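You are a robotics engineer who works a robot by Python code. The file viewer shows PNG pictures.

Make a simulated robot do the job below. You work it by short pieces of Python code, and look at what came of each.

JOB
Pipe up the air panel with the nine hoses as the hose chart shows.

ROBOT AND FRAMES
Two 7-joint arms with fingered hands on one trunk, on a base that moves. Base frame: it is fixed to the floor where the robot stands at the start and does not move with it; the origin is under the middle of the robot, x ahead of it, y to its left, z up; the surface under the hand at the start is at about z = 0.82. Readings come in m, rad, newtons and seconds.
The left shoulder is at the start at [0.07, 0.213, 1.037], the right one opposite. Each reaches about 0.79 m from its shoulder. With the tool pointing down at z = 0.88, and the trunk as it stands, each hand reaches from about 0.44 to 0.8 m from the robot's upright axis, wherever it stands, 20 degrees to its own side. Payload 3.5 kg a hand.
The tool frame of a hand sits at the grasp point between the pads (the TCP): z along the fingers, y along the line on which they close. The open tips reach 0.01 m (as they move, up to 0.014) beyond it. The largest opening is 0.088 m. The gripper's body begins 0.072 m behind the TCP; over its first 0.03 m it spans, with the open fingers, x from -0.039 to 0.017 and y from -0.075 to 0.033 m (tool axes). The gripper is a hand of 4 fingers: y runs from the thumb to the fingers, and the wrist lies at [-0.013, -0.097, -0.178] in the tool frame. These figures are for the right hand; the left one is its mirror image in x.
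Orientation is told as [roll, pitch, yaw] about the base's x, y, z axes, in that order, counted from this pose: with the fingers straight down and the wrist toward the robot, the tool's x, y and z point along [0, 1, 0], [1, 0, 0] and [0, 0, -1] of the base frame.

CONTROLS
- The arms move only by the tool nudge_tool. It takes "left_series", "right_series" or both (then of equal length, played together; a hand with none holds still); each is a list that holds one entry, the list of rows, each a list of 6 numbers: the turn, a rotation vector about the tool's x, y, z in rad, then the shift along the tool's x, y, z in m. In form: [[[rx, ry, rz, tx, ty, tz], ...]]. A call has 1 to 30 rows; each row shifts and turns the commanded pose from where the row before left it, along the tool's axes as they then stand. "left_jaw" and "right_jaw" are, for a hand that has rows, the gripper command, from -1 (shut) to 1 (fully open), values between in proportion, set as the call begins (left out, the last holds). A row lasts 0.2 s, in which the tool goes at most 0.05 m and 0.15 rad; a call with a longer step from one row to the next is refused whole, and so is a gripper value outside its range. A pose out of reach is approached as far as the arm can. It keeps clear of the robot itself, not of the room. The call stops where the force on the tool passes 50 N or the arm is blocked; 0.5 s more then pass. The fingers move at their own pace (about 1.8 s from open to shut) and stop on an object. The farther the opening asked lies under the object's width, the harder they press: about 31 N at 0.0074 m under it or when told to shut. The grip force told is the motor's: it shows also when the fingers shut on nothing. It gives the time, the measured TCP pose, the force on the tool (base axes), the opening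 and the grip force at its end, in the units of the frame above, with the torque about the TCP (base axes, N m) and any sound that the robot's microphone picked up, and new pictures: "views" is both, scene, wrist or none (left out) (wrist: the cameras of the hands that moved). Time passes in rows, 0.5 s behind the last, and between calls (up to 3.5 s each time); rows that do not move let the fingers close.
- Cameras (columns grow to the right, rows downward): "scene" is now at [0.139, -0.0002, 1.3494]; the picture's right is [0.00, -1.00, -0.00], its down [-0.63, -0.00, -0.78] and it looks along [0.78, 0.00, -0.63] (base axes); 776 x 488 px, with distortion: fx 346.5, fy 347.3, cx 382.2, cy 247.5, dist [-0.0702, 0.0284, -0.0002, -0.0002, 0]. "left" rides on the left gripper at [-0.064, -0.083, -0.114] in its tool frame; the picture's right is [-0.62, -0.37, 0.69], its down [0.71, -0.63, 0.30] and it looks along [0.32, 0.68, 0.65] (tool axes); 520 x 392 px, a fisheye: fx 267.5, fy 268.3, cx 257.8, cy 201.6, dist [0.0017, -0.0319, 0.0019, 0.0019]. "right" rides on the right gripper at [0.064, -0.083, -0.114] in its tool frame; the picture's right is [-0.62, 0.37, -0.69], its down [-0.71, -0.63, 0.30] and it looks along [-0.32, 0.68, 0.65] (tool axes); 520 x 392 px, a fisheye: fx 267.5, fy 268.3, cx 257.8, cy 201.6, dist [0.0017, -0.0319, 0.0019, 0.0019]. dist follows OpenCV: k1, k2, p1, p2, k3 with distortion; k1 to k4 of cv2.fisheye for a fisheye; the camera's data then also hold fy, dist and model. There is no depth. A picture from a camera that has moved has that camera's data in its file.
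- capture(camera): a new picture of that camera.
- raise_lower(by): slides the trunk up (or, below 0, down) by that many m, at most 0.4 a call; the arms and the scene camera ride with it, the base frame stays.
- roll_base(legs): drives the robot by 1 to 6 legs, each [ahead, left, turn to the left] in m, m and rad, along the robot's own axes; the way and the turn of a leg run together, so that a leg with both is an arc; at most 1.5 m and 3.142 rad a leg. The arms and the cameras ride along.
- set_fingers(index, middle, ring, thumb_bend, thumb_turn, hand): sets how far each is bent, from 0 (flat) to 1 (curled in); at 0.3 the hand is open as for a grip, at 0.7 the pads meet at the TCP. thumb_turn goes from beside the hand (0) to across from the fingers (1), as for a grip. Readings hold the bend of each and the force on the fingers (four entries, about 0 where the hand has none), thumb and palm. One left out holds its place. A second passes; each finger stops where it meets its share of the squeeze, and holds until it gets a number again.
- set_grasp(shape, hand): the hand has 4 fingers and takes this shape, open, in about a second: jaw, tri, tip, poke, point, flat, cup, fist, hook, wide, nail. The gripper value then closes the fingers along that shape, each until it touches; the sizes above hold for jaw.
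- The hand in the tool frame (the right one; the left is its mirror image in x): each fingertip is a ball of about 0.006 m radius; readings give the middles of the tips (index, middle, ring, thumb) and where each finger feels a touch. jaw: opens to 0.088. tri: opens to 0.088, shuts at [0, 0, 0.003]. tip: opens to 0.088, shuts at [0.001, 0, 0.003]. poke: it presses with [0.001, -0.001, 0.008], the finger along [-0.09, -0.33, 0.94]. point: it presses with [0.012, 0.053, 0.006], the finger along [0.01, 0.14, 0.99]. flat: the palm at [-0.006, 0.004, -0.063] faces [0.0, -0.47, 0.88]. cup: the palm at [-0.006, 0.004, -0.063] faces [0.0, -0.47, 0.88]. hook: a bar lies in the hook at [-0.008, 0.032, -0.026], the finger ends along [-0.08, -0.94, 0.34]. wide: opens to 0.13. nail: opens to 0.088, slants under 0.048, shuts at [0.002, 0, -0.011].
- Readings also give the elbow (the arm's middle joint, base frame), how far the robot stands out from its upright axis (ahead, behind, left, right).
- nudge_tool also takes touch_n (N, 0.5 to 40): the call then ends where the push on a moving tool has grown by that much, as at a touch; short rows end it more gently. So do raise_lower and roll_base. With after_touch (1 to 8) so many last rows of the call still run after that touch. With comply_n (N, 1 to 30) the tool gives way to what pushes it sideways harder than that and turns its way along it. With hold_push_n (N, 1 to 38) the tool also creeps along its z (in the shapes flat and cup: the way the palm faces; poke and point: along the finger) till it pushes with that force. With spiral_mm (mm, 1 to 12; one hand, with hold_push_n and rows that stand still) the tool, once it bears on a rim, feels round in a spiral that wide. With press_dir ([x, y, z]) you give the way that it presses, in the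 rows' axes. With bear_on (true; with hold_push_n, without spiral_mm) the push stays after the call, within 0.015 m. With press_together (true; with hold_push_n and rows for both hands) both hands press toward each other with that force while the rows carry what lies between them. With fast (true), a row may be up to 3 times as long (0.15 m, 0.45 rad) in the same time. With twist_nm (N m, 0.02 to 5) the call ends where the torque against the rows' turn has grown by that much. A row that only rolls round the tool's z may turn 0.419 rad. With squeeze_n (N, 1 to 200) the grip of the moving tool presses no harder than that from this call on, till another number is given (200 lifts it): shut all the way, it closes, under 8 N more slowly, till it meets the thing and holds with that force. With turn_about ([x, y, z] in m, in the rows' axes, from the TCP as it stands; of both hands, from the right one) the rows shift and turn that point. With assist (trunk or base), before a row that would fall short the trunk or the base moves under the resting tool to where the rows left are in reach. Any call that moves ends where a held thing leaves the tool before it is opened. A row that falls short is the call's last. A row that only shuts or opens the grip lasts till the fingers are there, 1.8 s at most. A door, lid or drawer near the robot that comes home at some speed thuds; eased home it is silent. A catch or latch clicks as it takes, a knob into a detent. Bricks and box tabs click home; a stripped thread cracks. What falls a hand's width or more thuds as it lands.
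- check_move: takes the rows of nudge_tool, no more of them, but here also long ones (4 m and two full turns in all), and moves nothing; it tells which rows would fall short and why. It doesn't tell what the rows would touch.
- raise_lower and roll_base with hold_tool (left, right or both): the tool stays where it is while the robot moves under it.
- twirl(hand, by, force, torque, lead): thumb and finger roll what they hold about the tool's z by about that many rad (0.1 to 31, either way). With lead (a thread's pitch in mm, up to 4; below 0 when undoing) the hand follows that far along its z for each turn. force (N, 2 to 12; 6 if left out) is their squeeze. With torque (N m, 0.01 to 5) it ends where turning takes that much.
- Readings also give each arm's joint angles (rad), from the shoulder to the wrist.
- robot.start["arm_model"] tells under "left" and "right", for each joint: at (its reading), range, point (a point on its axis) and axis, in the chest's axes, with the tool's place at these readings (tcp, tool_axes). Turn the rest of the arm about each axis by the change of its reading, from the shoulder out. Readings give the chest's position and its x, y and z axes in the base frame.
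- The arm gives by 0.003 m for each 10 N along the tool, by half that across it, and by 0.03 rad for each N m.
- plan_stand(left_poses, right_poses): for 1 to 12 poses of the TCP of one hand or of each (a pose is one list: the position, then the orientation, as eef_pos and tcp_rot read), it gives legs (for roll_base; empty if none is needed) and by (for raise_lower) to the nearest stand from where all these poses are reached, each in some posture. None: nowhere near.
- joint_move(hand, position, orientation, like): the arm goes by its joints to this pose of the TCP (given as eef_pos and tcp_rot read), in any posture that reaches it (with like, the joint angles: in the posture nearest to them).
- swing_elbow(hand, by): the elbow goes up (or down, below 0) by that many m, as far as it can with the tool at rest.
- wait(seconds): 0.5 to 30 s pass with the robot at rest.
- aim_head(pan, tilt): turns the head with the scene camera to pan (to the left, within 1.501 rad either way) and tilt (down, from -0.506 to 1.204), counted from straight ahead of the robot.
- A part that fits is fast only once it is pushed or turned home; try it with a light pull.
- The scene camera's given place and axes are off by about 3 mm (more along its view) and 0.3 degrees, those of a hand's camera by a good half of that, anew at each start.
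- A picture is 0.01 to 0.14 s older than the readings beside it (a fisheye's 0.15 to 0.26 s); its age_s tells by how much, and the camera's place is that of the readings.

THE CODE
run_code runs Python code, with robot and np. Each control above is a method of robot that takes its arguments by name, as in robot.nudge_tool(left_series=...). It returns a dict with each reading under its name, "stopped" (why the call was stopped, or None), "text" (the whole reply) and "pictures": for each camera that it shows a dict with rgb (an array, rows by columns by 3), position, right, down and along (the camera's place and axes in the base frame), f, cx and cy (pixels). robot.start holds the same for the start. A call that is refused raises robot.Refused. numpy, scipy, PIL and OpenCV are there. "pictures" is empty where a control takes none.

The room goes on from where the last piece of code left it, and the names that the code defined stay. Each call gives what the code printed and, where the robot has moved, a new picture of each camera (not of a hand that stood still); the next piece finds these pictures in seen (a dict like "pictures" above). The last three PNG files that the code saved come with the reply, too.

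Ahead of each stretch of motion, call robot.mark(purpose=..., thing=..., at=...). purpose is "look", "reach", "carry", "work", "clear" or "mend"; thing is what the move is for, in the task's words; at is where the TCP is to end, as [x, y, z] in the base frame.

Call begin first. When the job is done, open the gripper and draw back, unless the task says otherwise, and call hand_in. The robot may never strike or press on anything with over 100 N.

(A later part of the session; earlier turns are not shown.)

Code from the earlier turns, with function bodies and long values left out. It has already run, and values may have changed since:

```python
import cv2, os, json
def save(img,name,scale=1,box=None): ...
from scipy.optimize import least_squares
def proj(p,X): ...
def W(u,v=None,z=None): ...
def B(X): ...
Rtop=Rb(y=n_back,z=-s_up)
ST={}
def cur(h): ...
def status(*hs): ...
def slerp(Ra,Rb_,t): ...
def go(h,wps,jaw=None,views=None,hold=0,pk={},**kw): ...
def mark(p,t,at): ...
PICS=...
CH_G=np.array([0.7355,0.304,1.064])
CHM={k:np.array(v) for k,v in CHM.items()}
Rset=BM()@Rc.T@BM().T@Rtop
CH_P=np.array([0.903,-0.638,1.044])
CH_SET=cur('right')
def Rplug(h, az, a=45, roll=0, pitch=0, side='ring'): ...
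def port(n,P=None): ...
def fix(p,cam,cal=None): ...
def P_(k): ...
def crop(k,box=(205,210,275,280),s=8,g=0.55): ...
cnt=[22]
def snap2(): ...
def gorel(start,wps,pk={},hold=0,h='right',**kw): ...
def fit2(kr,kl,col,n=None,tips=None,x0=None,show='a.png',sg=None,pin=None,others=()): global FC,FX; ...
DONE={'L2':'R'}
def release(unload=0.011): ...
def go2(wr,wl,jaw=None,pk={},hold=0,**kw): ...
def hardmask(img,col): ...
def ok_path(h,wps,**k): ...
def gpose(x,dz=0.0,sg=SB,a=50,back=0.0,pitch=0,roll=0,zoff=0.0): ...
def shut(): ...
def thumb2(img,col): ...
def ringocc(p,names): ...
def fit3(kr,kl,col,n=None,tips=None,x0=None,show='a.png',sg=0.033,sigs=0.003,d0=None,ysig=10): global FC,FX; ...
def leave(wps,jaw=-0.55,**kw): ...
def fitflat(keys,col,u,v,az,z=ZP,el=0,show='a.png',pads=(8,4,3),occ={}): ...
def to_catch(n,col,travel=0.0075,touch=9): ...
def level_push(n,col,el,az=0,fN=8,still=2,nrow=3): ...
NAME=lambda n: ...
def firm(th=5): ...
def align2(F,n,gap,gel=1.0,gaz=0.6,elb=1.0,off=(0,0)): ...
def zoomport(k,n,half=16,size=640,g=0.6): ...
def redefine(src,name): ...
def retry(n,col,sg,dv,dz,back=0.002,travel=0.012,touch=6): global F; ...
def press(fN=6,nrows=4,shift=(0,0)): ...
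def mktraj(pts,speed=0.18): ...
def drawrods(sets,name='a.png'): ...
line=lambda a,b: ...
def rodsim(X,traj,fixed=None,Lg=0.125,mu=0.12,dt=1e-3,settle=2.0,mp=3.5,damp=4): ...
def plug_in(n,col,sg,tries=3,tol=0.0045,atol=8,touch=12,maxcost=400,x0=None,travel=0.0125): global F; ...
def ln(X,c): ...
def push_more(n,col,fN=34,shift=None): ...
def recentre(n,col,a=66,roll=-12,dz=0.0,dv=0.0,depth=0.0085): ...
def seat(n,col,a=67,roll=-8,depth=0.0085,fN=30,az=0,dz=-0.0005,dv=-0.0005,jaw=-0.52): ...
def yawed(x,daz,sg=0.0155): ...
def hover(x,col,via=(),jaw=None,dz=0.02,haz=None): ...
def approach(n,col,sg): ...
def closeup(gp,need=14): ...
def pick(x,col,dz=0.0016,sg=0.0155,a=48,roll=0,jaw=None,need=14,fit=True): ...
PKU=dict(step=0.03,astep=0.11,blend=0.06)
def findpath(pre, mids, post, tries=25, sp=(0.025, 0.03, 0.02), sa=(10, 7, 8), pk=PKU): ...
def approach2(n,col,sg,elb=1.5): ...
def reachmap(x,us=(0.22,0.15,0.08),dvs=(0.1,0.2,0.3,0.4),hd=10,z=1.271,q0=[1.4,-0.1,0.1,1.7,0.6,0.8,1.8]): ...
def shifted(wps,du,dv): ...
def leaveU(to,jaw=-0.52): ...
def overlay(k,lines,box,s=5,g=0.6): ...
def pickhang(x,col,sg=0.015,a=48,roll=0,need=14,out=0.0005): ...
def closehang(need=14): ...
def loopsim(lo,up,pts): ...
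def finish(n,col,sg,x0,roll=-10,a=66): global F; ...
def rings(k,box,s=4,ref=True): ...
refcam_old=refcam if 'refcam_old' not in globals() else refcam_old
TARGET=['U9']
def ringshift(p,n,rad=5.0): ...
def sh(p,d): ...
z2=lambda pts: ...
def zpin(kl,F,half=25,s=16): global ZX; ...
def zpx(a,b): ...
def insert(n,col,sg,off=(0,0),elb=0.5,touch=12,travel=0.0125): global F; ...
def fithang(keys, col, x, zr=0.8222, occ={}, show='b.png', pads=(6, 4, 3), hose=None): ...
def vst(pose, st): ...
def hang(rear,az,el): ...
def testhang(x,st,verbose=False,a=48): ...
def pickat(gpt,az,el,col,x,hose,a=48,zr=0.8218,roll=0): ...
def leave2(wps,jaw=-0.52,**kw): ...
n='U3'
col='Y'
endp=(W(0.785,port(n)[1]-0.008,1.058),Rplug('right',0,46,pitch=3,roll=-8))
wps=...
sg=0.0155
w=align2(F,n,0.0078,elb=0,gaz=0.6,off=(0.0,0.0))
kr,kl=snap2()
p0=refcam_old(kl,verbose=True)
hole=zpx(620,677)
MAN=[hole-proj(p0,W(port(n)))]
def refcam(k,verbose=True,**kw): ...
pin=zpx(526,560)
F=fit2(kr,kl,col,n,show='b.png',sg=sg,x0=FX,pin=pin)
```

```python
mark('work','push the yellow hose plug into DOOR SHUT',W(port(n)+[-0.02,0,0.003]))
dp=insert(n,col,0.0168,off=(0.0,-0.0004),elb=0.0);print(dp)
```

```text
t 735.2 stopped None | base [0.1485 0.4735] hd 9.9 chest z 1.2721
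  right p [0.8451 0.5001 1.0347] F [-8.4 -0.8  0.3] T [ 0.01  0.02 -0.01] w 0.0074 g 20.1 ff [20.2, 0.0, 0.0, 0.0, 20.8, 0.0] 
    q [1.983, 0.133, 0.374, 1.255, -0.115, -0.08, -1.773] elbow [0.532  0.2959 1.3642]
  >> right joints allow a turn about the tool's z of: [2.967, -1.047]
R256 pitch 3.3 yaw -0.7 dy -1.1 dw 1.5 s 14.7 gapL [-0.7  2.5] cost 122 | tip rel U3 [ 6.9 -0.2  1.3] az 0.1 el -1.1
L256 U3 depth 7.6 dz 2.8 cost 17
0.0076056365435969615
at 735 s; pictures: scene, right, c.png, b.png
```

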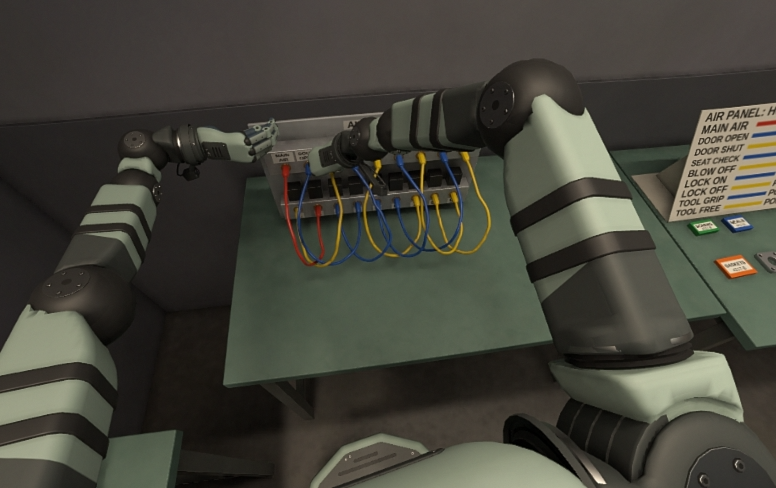

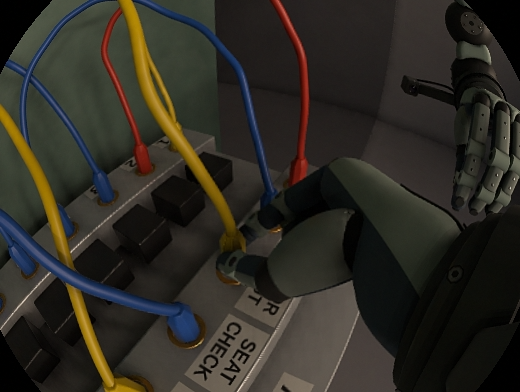

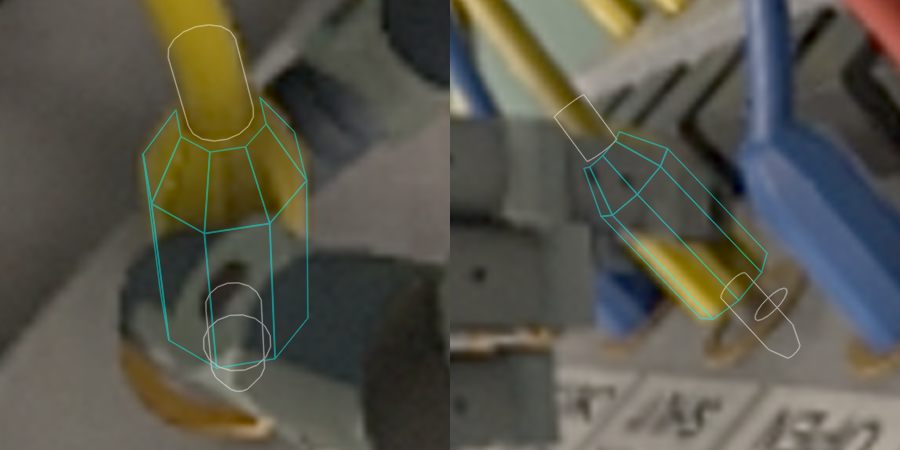

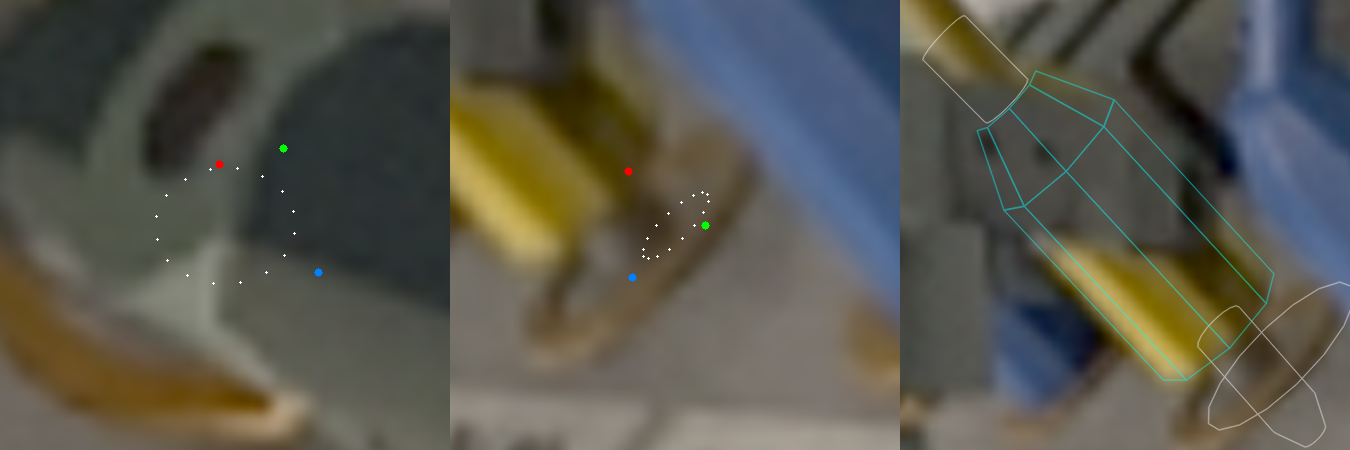

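```python
ok=seat(n,col,roll=-10,a=66,dv=-0.0006);print(ok)
```

```text
regrip err [ 0.0023 -0.0015  0.0019] None
L257 U3 depth 11.4 dz 2.4 cost 15
w 0.0001 [3.5, 0.0, 0.1, 0.0, 1.7, 0.0] [[-0.0003, 0.0015, 0.0059], None, None, [-0.0013, -0.0057, 0.0058]] err [ 0.001   0.0013 -0.0004] [-2.0349  1.1615 -0.1   ]
t 739.9 stopped None | base [0.1483 0.4735] hd 9.9 chest z 1.2723
  right p [0.8347 0.5014 1.0287] F [-28.2  -1.9   1.9] T [ 0.02  0.   -0.16] w 0.0001 g 10.3 ff [13.6, 0.0, 0.0, 0.0, 14.0, 0.0] 
    q [1.943, 0.113, 0.293, 1.461, -0.286, 0.463, -2.079] elbow [0.5366 0.2974 1.3511]
  >> right joints allow a turn about the tool's z of: [4.712, -1.222]
  >> heard: snap
[ 0.0075  0.0013 -0.0006] [[0.0009, 0.0031, 0.0043], [-0.0076, -0.0043, -0.0431], [-0.0211, -0.0044, -0.0506], [0.0013, -0.0117, 0.004]]
L258 U3 depth 15.6 dz 2.4 cost 22
True
at 740 s; pictures: scene, right, left, c.png, b.png
```

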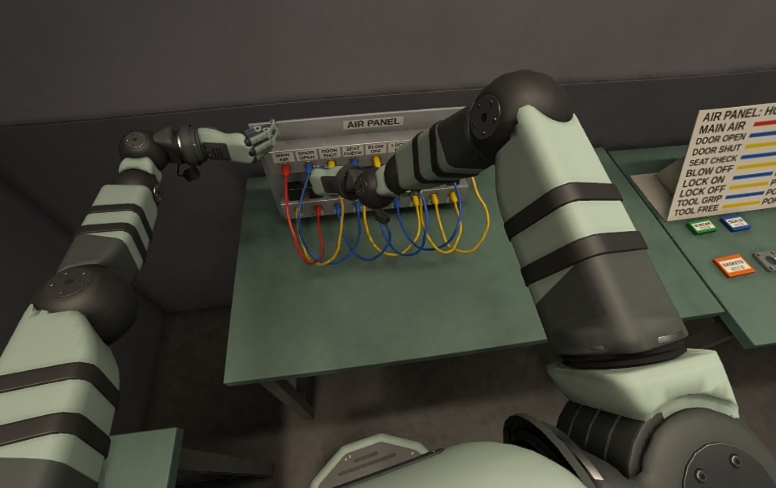

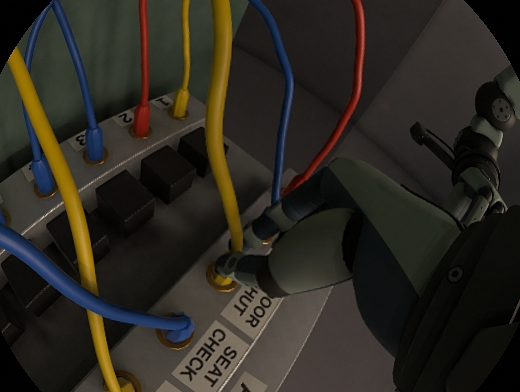

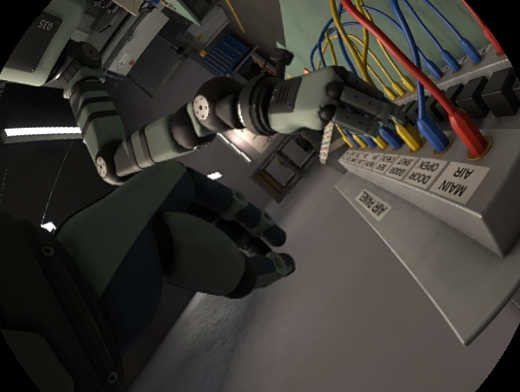

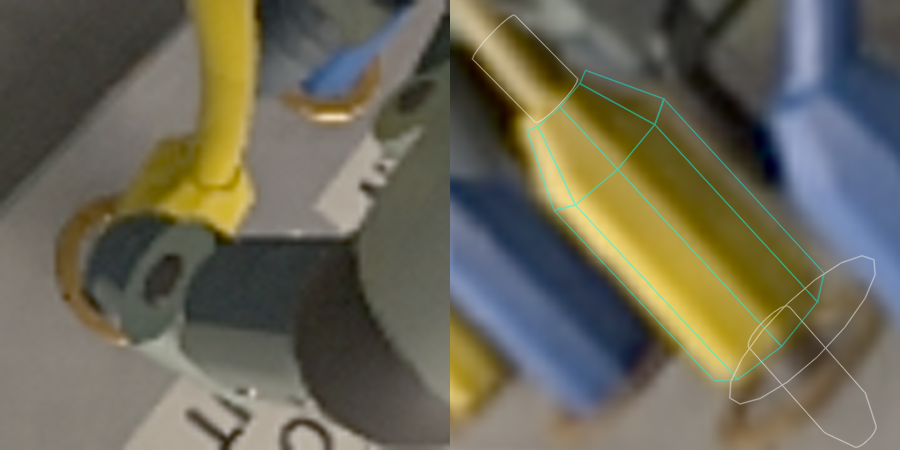

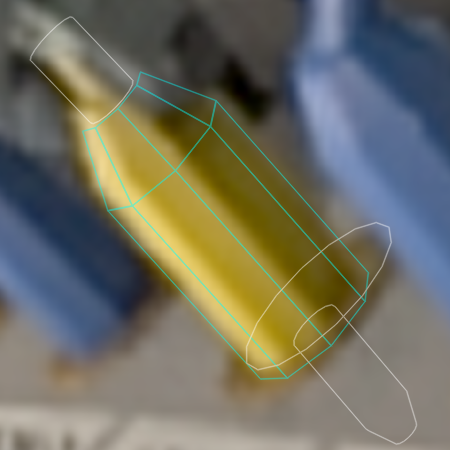

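```python
MAN[0]=None
print(DONE)
print('CH_G',CH_G, B(CH_G) if np.ndim(CH_G)==1 else '')
print('Rtop',np.round(np.array([B(Rtop[:,i]) for i in range(3)]),3))
print('CH_SET',B(CH_SET[0]),np.round(np.array([B(CH_SET[1][:,i]) for i in range(3)]),3))
print('Rset',np.round(np.array([B(Rset[:,i]) for i in range(3)]),3))
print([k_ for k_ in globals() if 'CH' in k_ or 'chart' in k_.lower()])
print([ (q,np.round(B(np.array(PICS[q]['position'])),2).tolist()) for q in list(PICS)[:25]])
print(robot.start['left_eef_pos'] if 'left_eef_pos' in robot.start else robot.start.keys())
```

```text
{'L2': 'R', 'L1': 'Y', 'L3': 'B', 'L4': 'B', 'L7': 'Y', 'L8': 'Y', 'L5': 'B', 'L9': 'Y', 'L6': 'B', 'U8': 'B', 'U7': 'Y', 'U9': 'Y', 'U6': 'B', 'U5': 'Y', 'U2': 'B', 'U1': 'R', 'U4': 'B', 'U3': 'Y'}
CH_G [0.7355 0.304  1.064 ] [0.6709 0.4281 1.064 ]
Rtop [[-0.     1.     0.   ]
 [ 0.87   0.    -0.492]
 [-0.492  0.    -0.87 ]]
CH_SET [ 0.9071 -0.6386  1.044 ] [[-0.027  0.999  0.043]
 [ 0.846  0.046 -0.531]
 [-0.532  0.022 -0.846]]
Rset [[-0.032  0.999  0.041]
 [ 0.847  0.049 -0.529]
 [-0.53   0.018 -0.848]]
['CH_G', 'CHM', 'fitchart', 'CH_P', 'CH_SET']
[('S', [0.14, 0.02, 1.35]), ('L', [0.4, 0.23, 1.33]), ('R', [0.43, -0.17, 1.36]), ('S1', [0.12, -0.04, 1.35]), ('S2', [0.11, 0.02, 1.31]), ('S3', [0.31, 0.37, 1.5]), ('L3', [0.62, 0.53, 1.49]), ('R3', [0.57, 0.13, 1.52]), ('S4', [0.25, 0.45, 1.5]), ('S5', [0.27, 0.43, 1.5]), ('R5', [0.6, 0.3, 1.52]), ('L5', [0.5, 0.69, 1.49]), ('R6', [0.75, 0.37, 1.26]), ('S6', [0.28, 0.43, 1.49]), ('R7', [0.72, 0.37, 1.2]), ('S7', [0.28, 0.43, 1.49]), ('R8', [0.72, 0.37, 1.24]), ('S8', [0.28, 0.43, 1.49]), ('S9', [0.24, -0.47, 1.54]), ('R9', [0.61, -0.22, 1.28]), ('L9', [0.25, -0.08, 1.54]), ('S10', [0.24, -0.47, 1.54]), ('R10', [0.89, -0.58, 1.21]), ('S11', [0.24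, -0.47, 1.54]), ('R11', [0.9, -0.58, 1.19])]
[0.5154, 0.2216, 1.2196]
at 740 s; pictures: none, as the robot has not moved
```

```python
print(CHM); print(CH_P)
save(np.vstack([np.hstack([PICS['S']['rgb'],PICS['S3']['rgb']]),np.hstack([PICS['S7']['rgb'],PICS['S11']['rgb']])]),'a.png')
save(np.vstack([np.hstack([PICS['R5']['rgb'],PICS['R6']['rgb'],PICS['R7']['rgb']]),np.hstack([PICS['R9']['rgb'],PICS['R10']['rgb'],PICS['R11']['rgb']])]),'b.png')
save(np.hstack([PICS['L3']['rgb'],PICS['L5']['rgb'],PICS['L9']['rgb']]),'c.png')
```

```text
{'TL': array([0.7455, 0.5135, 1.087 ]), 'TR': array([0.7455, 0.0945, 1.087 ]), 'BL': array([0.597 , 0.5135, 0.824 ]), 'BR': array([0.597 , 0.0945, 0.824 ]), 'FL': array([0.791 , 0.5135, 0.822 ]), 'FR': array([0.791 , 0.0945, 0.822 ])}
[ 0.903 -0.638  1.044]
at 740 s; pictures: a.png, b.png, c.png
```

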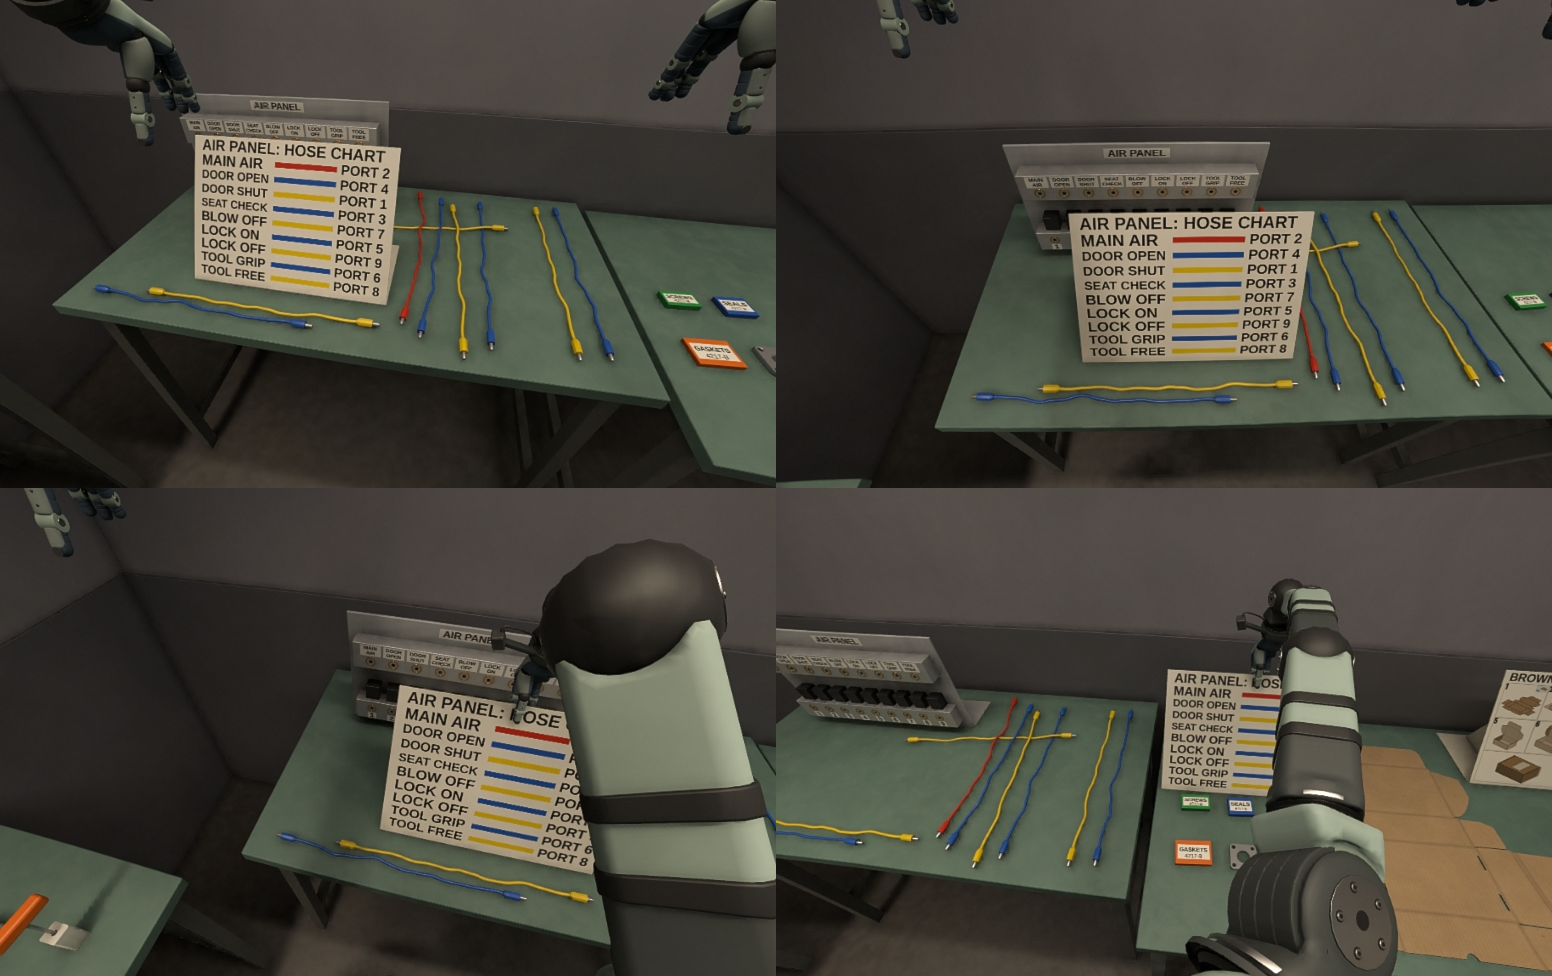

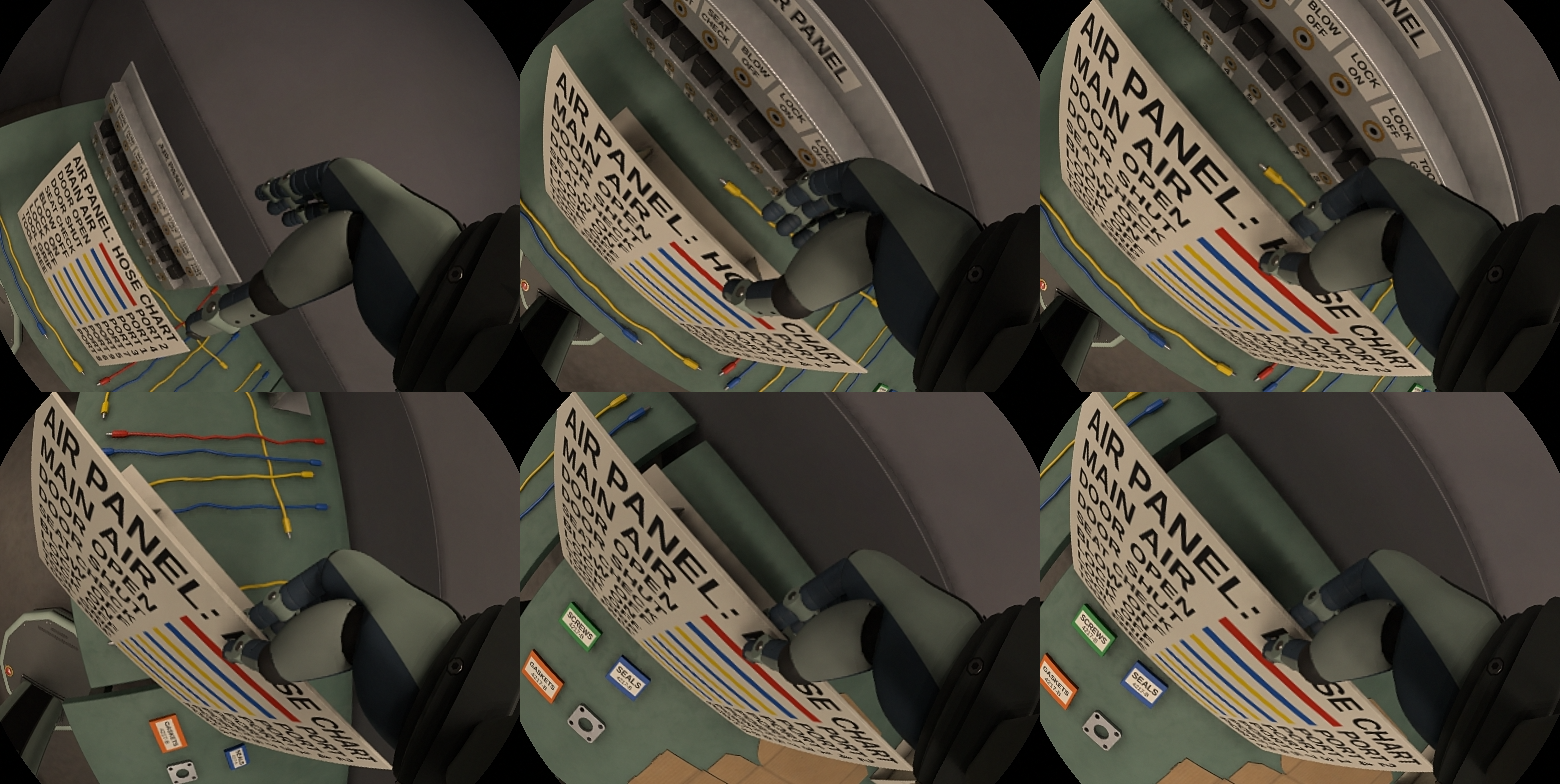

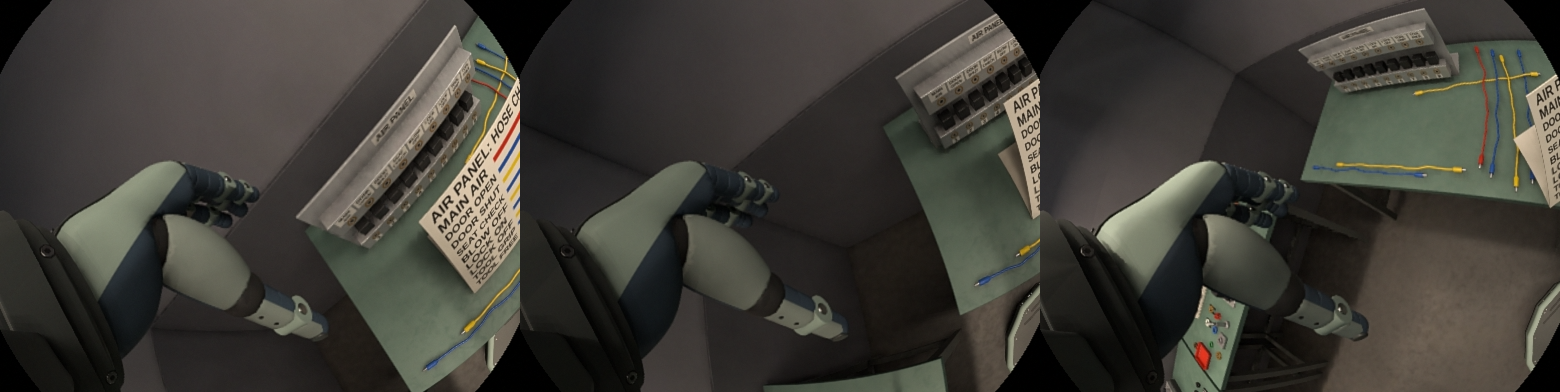

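```python
print([q for q in PICS if q[0]=='S'][-14:])
ims=[]
for q in('S212','S221','S230','S244'):
    if q in PICS:
        p_=PICS[q];c=proj(p_,W(0.87,-0.5,0.92));x0=int(min(c[0]-70,776-140));y0=int(c[1]-75)
        ims.append(crop(q,(x0,y0,x0+140,y0+150),4,0.6));print(q,x0,y0,B(np.array(p_['position'])))
save(np.hstack(ims),'a.png')
ims=[]
for q in('L234','L216','L207','L196','L187'):
    p_=PICS[q];c=proj(p_,W(0.87,-0.5,0.92));x0=int(c[0]-25);y0=int(c[1]-30)
    ims.append(crop(q,(x0,y0,x0+50,y0+60),7,0.6))
save(np.hstack(ims),'b.png')
```

```text
['S178', 'S190', 'S191', 'S200', 'S201', 'S211', 'S212', 'S220', 'S221', 'S229', 'S230', 'S243', 'S244', 'S248']
S212 636 95 [0.3024 0.5264 1.556 ]
S221 636 91 [0.2481 0.5609 1.5611]
S230 635 63 [0.1269 0.5512 1.5605]
S244 626 90 [0.2733 0.4775 1.561 ]
at 740 s; pictures: b.png
```

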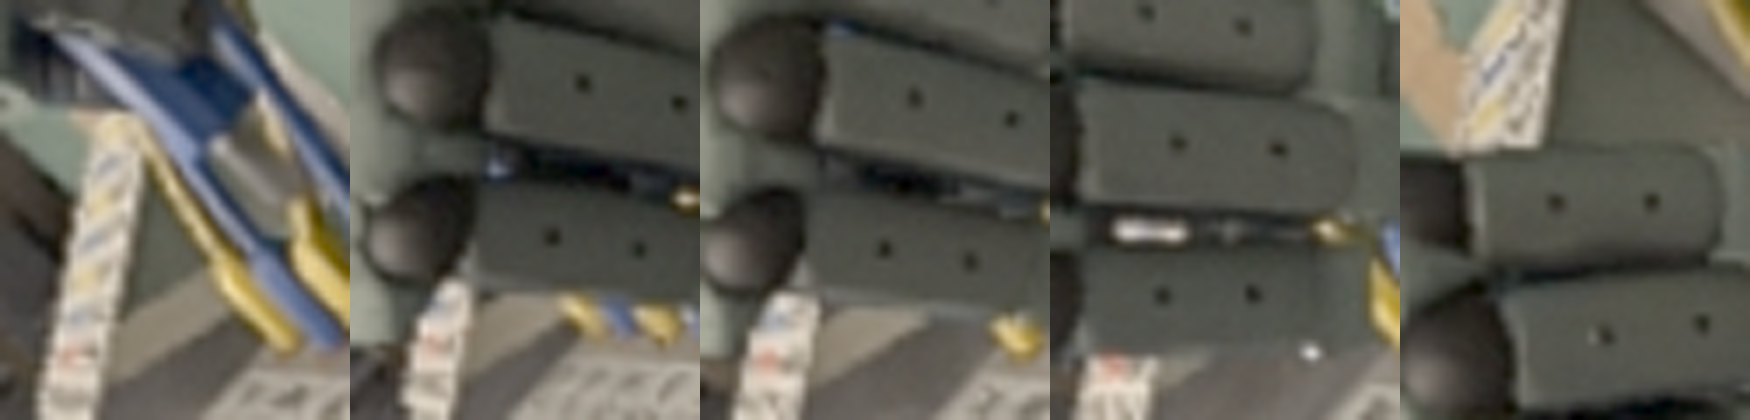

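```python
ims=[]
for q in('S212','S221','S230'):
    p_=PICS[q];c=proj(p_,W(0.87,-0.5,0.92));x0=int(min(c[0]-90,776-140));y0=int(c[1]-75)
    ims.append(crop(q,(x0,y0,x0+140,y0+150),4,0.6));print(q,x0,y0,ims[-1].shape)
save(np.hstack(ims),'a.png')
ims=[]
for q in('L224','L206','L195','L215'):
    p_=PICS[q];c=proj(p_,W(0.87,-0.5,0.92));x0=int(c[0]-35);y0=int(c[1]-40)
    ims.append(crop(q,(x0,y0,x0+70,y0+80),6,0.6))
save(np.hstack(ims),'b.png')
```

```text
S212 632 95 (600, 560, 3)
S221 636 91 (600, 560, 3)
S230 615 63 (600, 560, 3)
at 740 s; pictures: a.png, b.png
```

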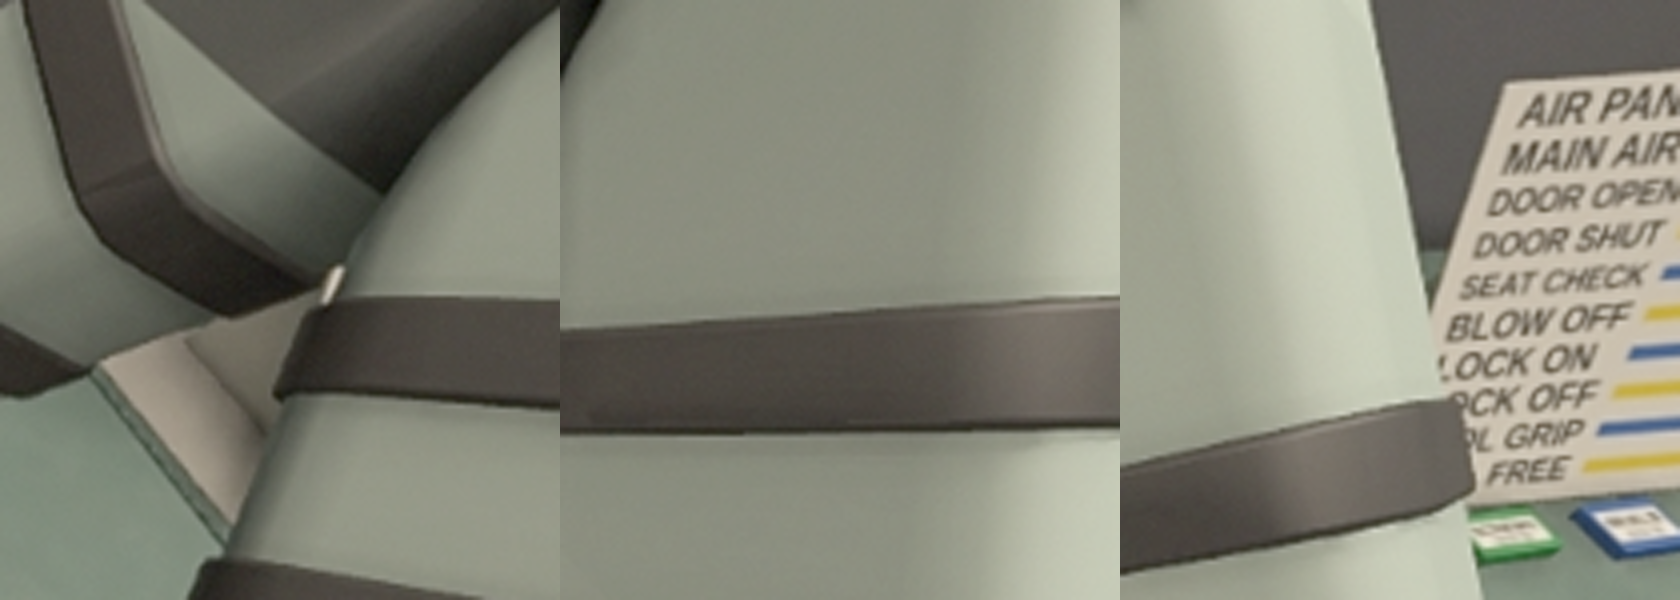

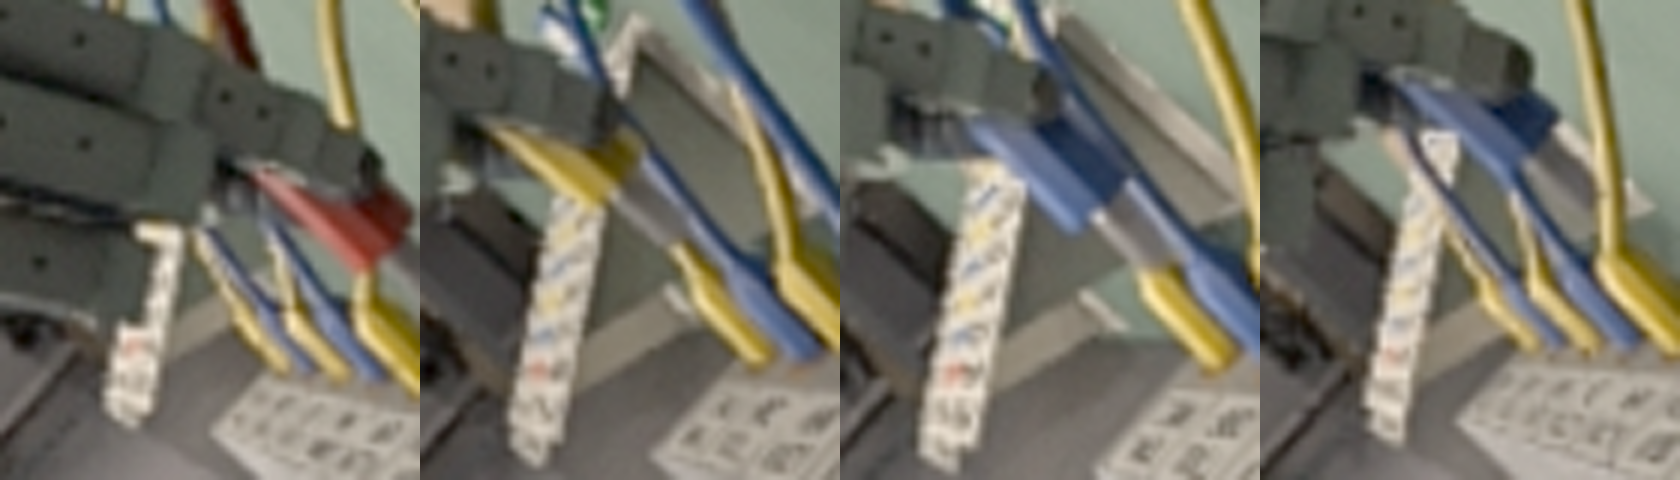

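```python
s0=cur('right');p=B(s0[0])
a1=(W(0.785,p[1]-0.008,1.085),slerp(s0[1],Rplug('right',-15,48),0.5))
a2=(W(0.73,0.39,1.105),Rplug('right',-25,46))
a3=(W(0.68,0.24,1.10),Rplug('right',-45,42,pitch=-12))
print(ok_path('right',[a1,a2,a3]))
mark('clear','yellow hose plug in DOOR SHUT',a3[0])
if ok_path('right',[a1,a2,a3]):
    r=leave2([a1,a2,a3]);status('right')
    kr,kl=snap2();PICS['S%d'%cnt[0]]=robot.capture(camera='scene')['pictures']['scene'];ks='S%d'%cnt[0]
    save(crop(ks,(250,100,520,290),5,0.7),'a.png')
    save(crop(kl,(300,0,520,220),5,0.7),'b.png')
    save(crop(kr,(60,0,400,392),3,0.7),'c.png')
```

```text
True
t 743.6 stopped None | base [0.1487 0.4735] hd 9.9 chest z 1.2725
  right p [0.6822 0.2375 1.0969] F [-0.4 -1.3 -0.6] T [-0.    0.02  0.02] w 0.0228 g 0.1 ff [0.0, 0.0, 0.0, 0.0, 0.0, 0.0] 
    q [2.779, 0.757, 0.023, 2.26, 0.288, 0.382, -1.375] elbow [0.3884 0.092  1.4653]
  >> right joints allow a turn about the tool's z of: [0.524, -2.443]
at 744 s; pictures: scene, right, left, a.png, b.png, c.png
```

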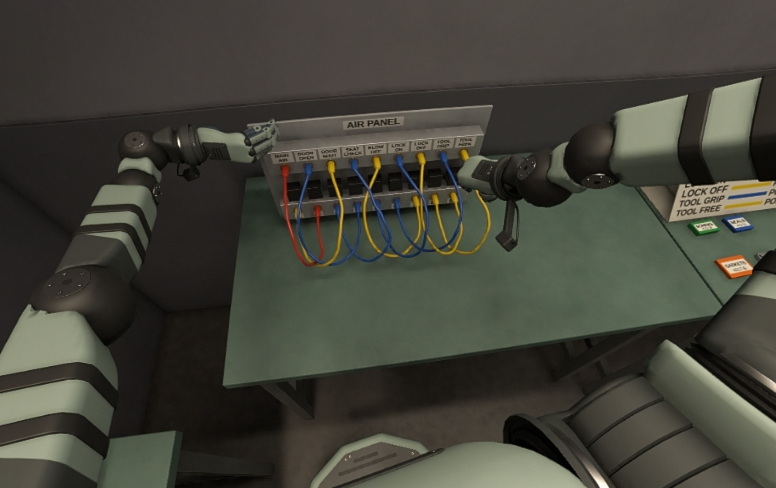

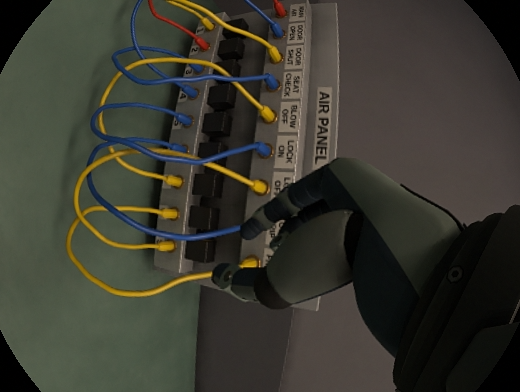

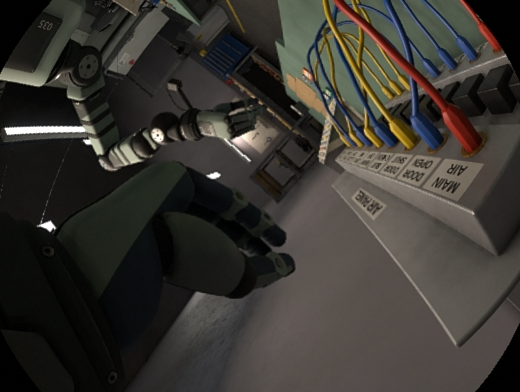

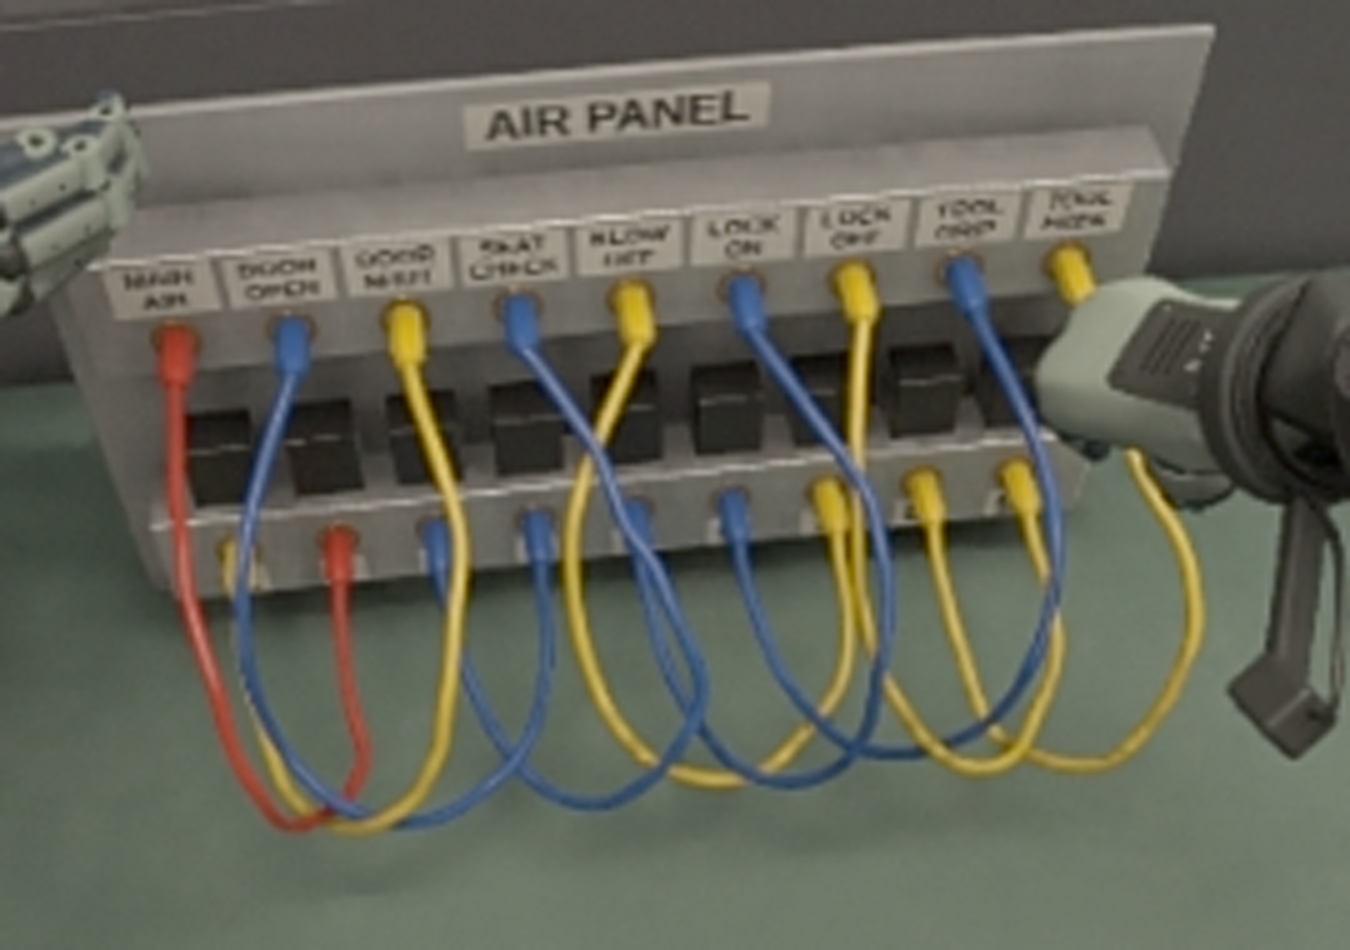

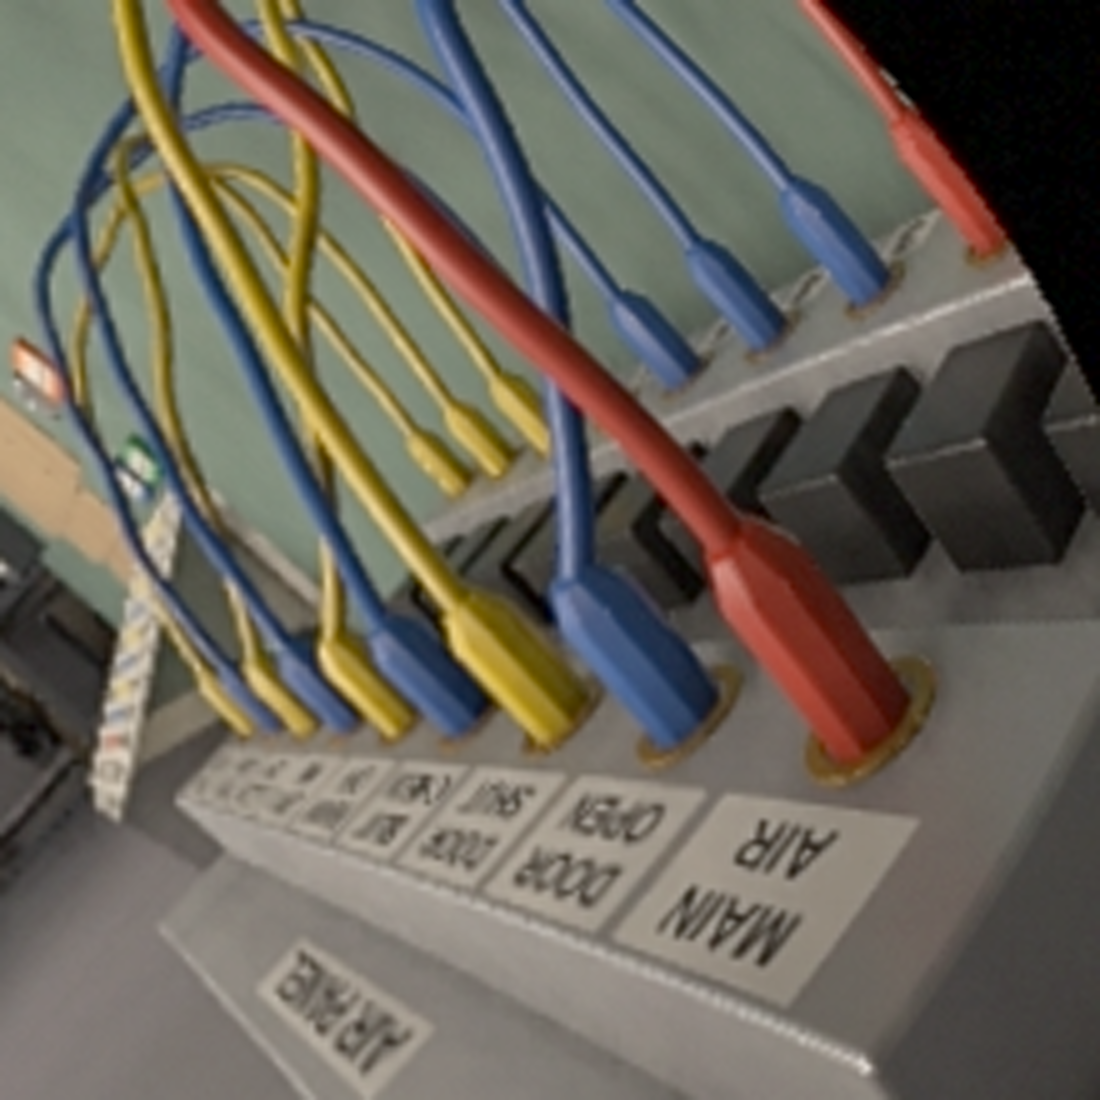

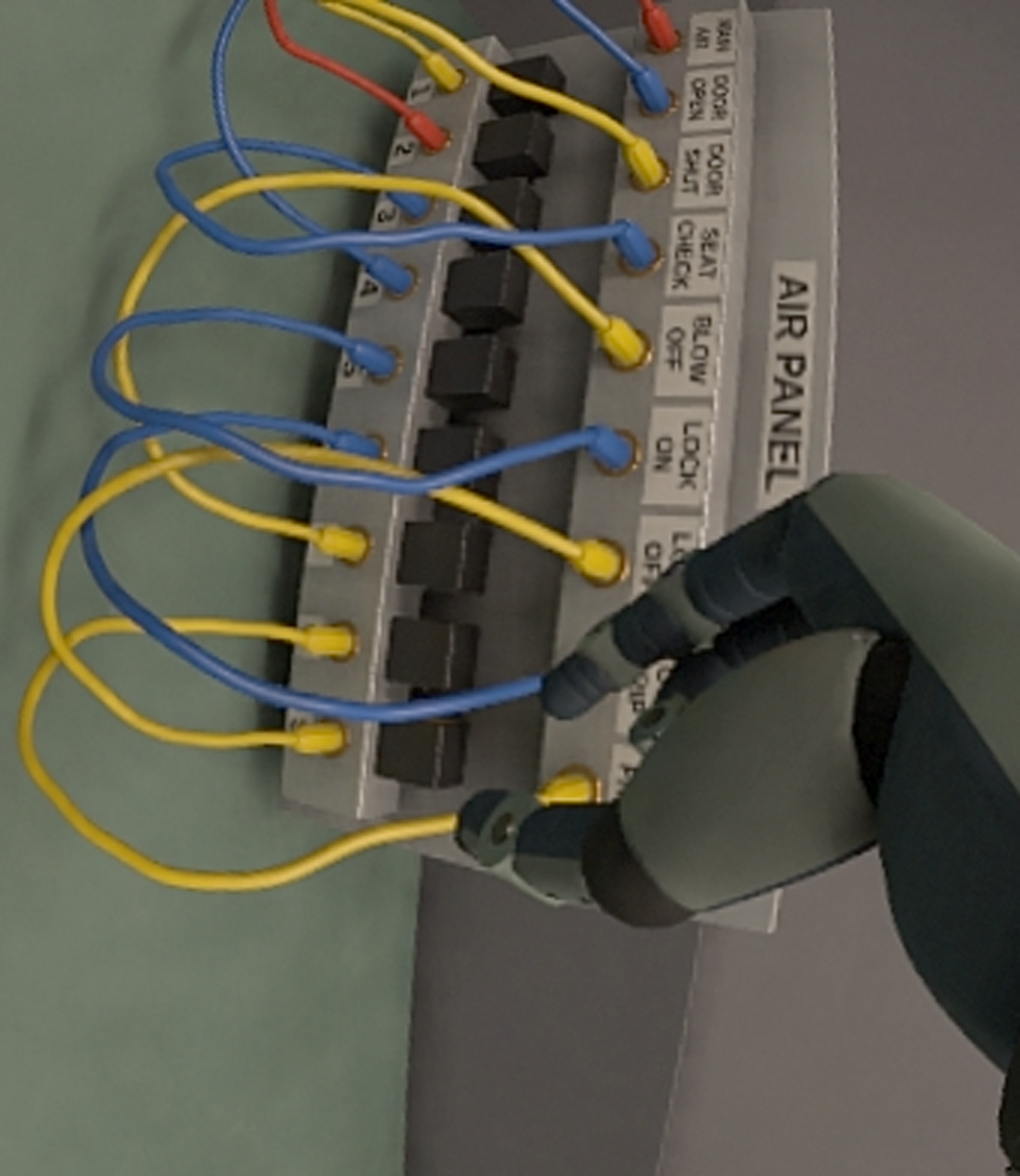

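```python
TR={
('L3','U4'):([(440,570),(470,690),(515,770),(560,800),(610,803),(670,770),(705,700),(690,650),(640,530),(590,440),(525,345)],[(400,190),(330,160),(240,145),(180,160),(162,185),(190,220),(260,245),(400,237),(520,237),(620,232)]),
('L7','U5'):([(835,530),(850,620),(830,700),(780,760),(720,780),(660,765),(600,690),(572,570),(590,460),(640,345)],[(325,540),(240,520),(180,485),(135,420),(120,340),(150,250),(230,190),(330,180),(450,190),(520,250),(610,330)]),
('L5','U6'):([(640,540),(660,650),(700,735),(750,775),(810,778),(865,735),(885,650),(870,500),(820,420),(755,325)],[(350,348),(250,318),(160,318),(110,340),(100,385),(140,415),(220,440),(300,475),(400,485),(500,460),(595,435)]),
('L4','U2'):([(540,560),(548,660),(520,750),(460,805),(400,823),(340,805),(270,740),(243,640),(255,500),(295,375)],[(372,268),(290,210),(235,150),(218,70),(240,0),(560,0),(640,75)]),
('L9','U7'):([(1025,510),(1058,620),(1045,710),(1010,760),(965,765),(910,720),(865,630),(857,480),(860,320)],[(298,738),(220,740),(140,730),(80,680),(48,600),(70,525),(150,470),(260,450),(380,465),(480,510),(580,552)]),
('L6','U8'):([(738,540),(760,640),(810,715),(880,752),(950,740),(1020,680),(1055,590),(1040,450),(975,310)],[(340,437),(240,420),(150,428),(100,465),(88,540),(130,620),(230,685),(350,712),(460,705),(545,685)]),
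('L8','U9'):([(932,520),(955,640),(990,730),(1040,760),(1110,763),(1160,700),(1195,620),(1180,520),(1135,455)],[(305,637),(200,625),(100,625),(45,670),(22,740),(50,800),(130,860),(220,882),(330,850),(455,822)]),
('L1','U3'):([(408,365),(450,480),(460,600),(445,720),(410,795),(360,828),(310,810),(255,730),(232,590)],[(430,55),(380,22),(330,2),(370,2),(450,45),(540,95),(630,145)]),
}
from scipy.interpolate import BSpline
pS,pR=P_(ks),P_(kr);NC=9
kn=np.r_[[0]*3,np.linspace(0,1,NC-2),[1]*3];Bm=BSpline(kn,np.eye(NC),3)(np.linspace(0,1,60))
def pdist(pts,poly):
    a,b=poly[:-1],poly[1:];d=b-a;t=np.clip(((pts[:,None]-a)*d).sum(2)/(d*d).sum(1),0,1)
    return np.linalg.norm(pts[:,None]-(a+t[...,None]*d),axis=2).min(1)
LOOP={}
for (l,u_),(ts,tr) in TR.items():
    ts=np.array(ts)/5+[250,100]-0.4;tr=np.array(tr)/3+[60,0]-0.33
    A_,B_=port(l)-[0.03,0,0],port(u_)-[0.03,0,0];s=np.linspace(0,1,NC)
    C0=A_+np.outer(s,B_-A_);C0[:,0]-=0.18*np.sin(np.pi*s)**0.8;C0[:,2]-=0.035*np.sin(np.pi*s)
    def curve(x): return Bm@np.vstack([A_,x.reshape(-1,3),B_])
    def f(x):
        c=curve(x);cw=np.array([W(q) for q in c]);C=np.vstack([A_,x.reshape(-1,3),B_]);sg_=np.linalg.norm(np.diff(c,axis=0),axis=1)
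        return np.r_[pdist(ts,proj(pS,cw))/0.5,pdist(tr,proj(pR,cw))/1.0,np.diff(c,2,axis=0).ravel()/0.0015,(sg_-sg_.mean())/0.004]
    so=least_squares(f,C0[1:-1].ravel(),x_scale=0.01,max_nfev=60);c=curve(so.x);LOOP[u_]=c
    print(l,u_,'len %.3f'%np.linalg.norm(np.diff(c,axis=0),axis=1).sum(),'cost %.0f'%so.cost,'apex',np.round(c[c[:,0].argmin()],3),'lowest',np.round(c[c[:,2].argmin()],3))
im=np.full((700,1400,3),255,np.uint8)
cols={'U4':(0,0,255),'U5':(200,170,0),'U6':(0,120,255),'U2':(0,0,150),'U7':(230,140,0),'U8':(100,100,255),'U9':(150,130,0),'U3':(180,180,0)}
for q,c in LOOP.items():
    cv2.polylines(im,[np.int32(np.c_[(c[:,0]-0.52)*1500,(1.15-c[:,2])*1500])],False,cols[q],2)
    cv2.polylines(im,[np.int32(np.c_[600+(0.62-c[:,1])*1500,(0.90-c[:,0])*1500])],False,cols[q],2)
for du,cc in((0,(0,0,0)),(-0.035,(255,0,0))):
    cv2.polylines(im,[np.int32([[(a+du-0.52)*1500,(1.15-b)*1500] for a,b in((0.7455,1.087),(0.597,0.824),(0.791,0.822),(0.70,1.0))])],False,cc,1)
for v in np.arange(0.1,0.61,0.05): cv2.putText(im,'%.2f'%v,(int(600+(0.62-v)*1500)-15,20),0,0.45,(0,0,0));cv2.line(im,(int(600+(0.62-v)*1500),25),(int(600+(0.62-v)*1500),450),(220,220,220),1)
save(im,'a.png')
```

```text
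L3 U4 len 0.428 cost 30 apex [0.7   0.407 0.895] lowest [0.742 0.473 0.854]
L7 U5 len 0.420 cost 29 apex [0.709 0.395 0.881] lowest [0.746 0.325 0.85 ]
L5 U6 len 0.420 cost 37 apex [0.691 0.324 0.903] lowest [0.754 0.385 0.859]
L4 U2 len 0.415 cost 30 apex [0.697 0.536 0.893] lowest [0.734 0.476 0.866]
L9 U7 len 0.430 cost 18 apex [0.686 0.268 0.897] lowest [0.752 0.201 0.848]
L6 U8 len 0.404 cost 10 apex [0.701 0.273 0.896] lowest [0.769 0.336 0.864]
L8 U9 len 0.435 cost 23 apex [0.699 0.199 0.858] lowest [0.743 0.242 0.855]
L1 U3 len 0.417 cost 17 apex [0.686 0.52  0.92 ] lowest [0.752 0.586 0.864]
at 744 s; pictures: a.png
```

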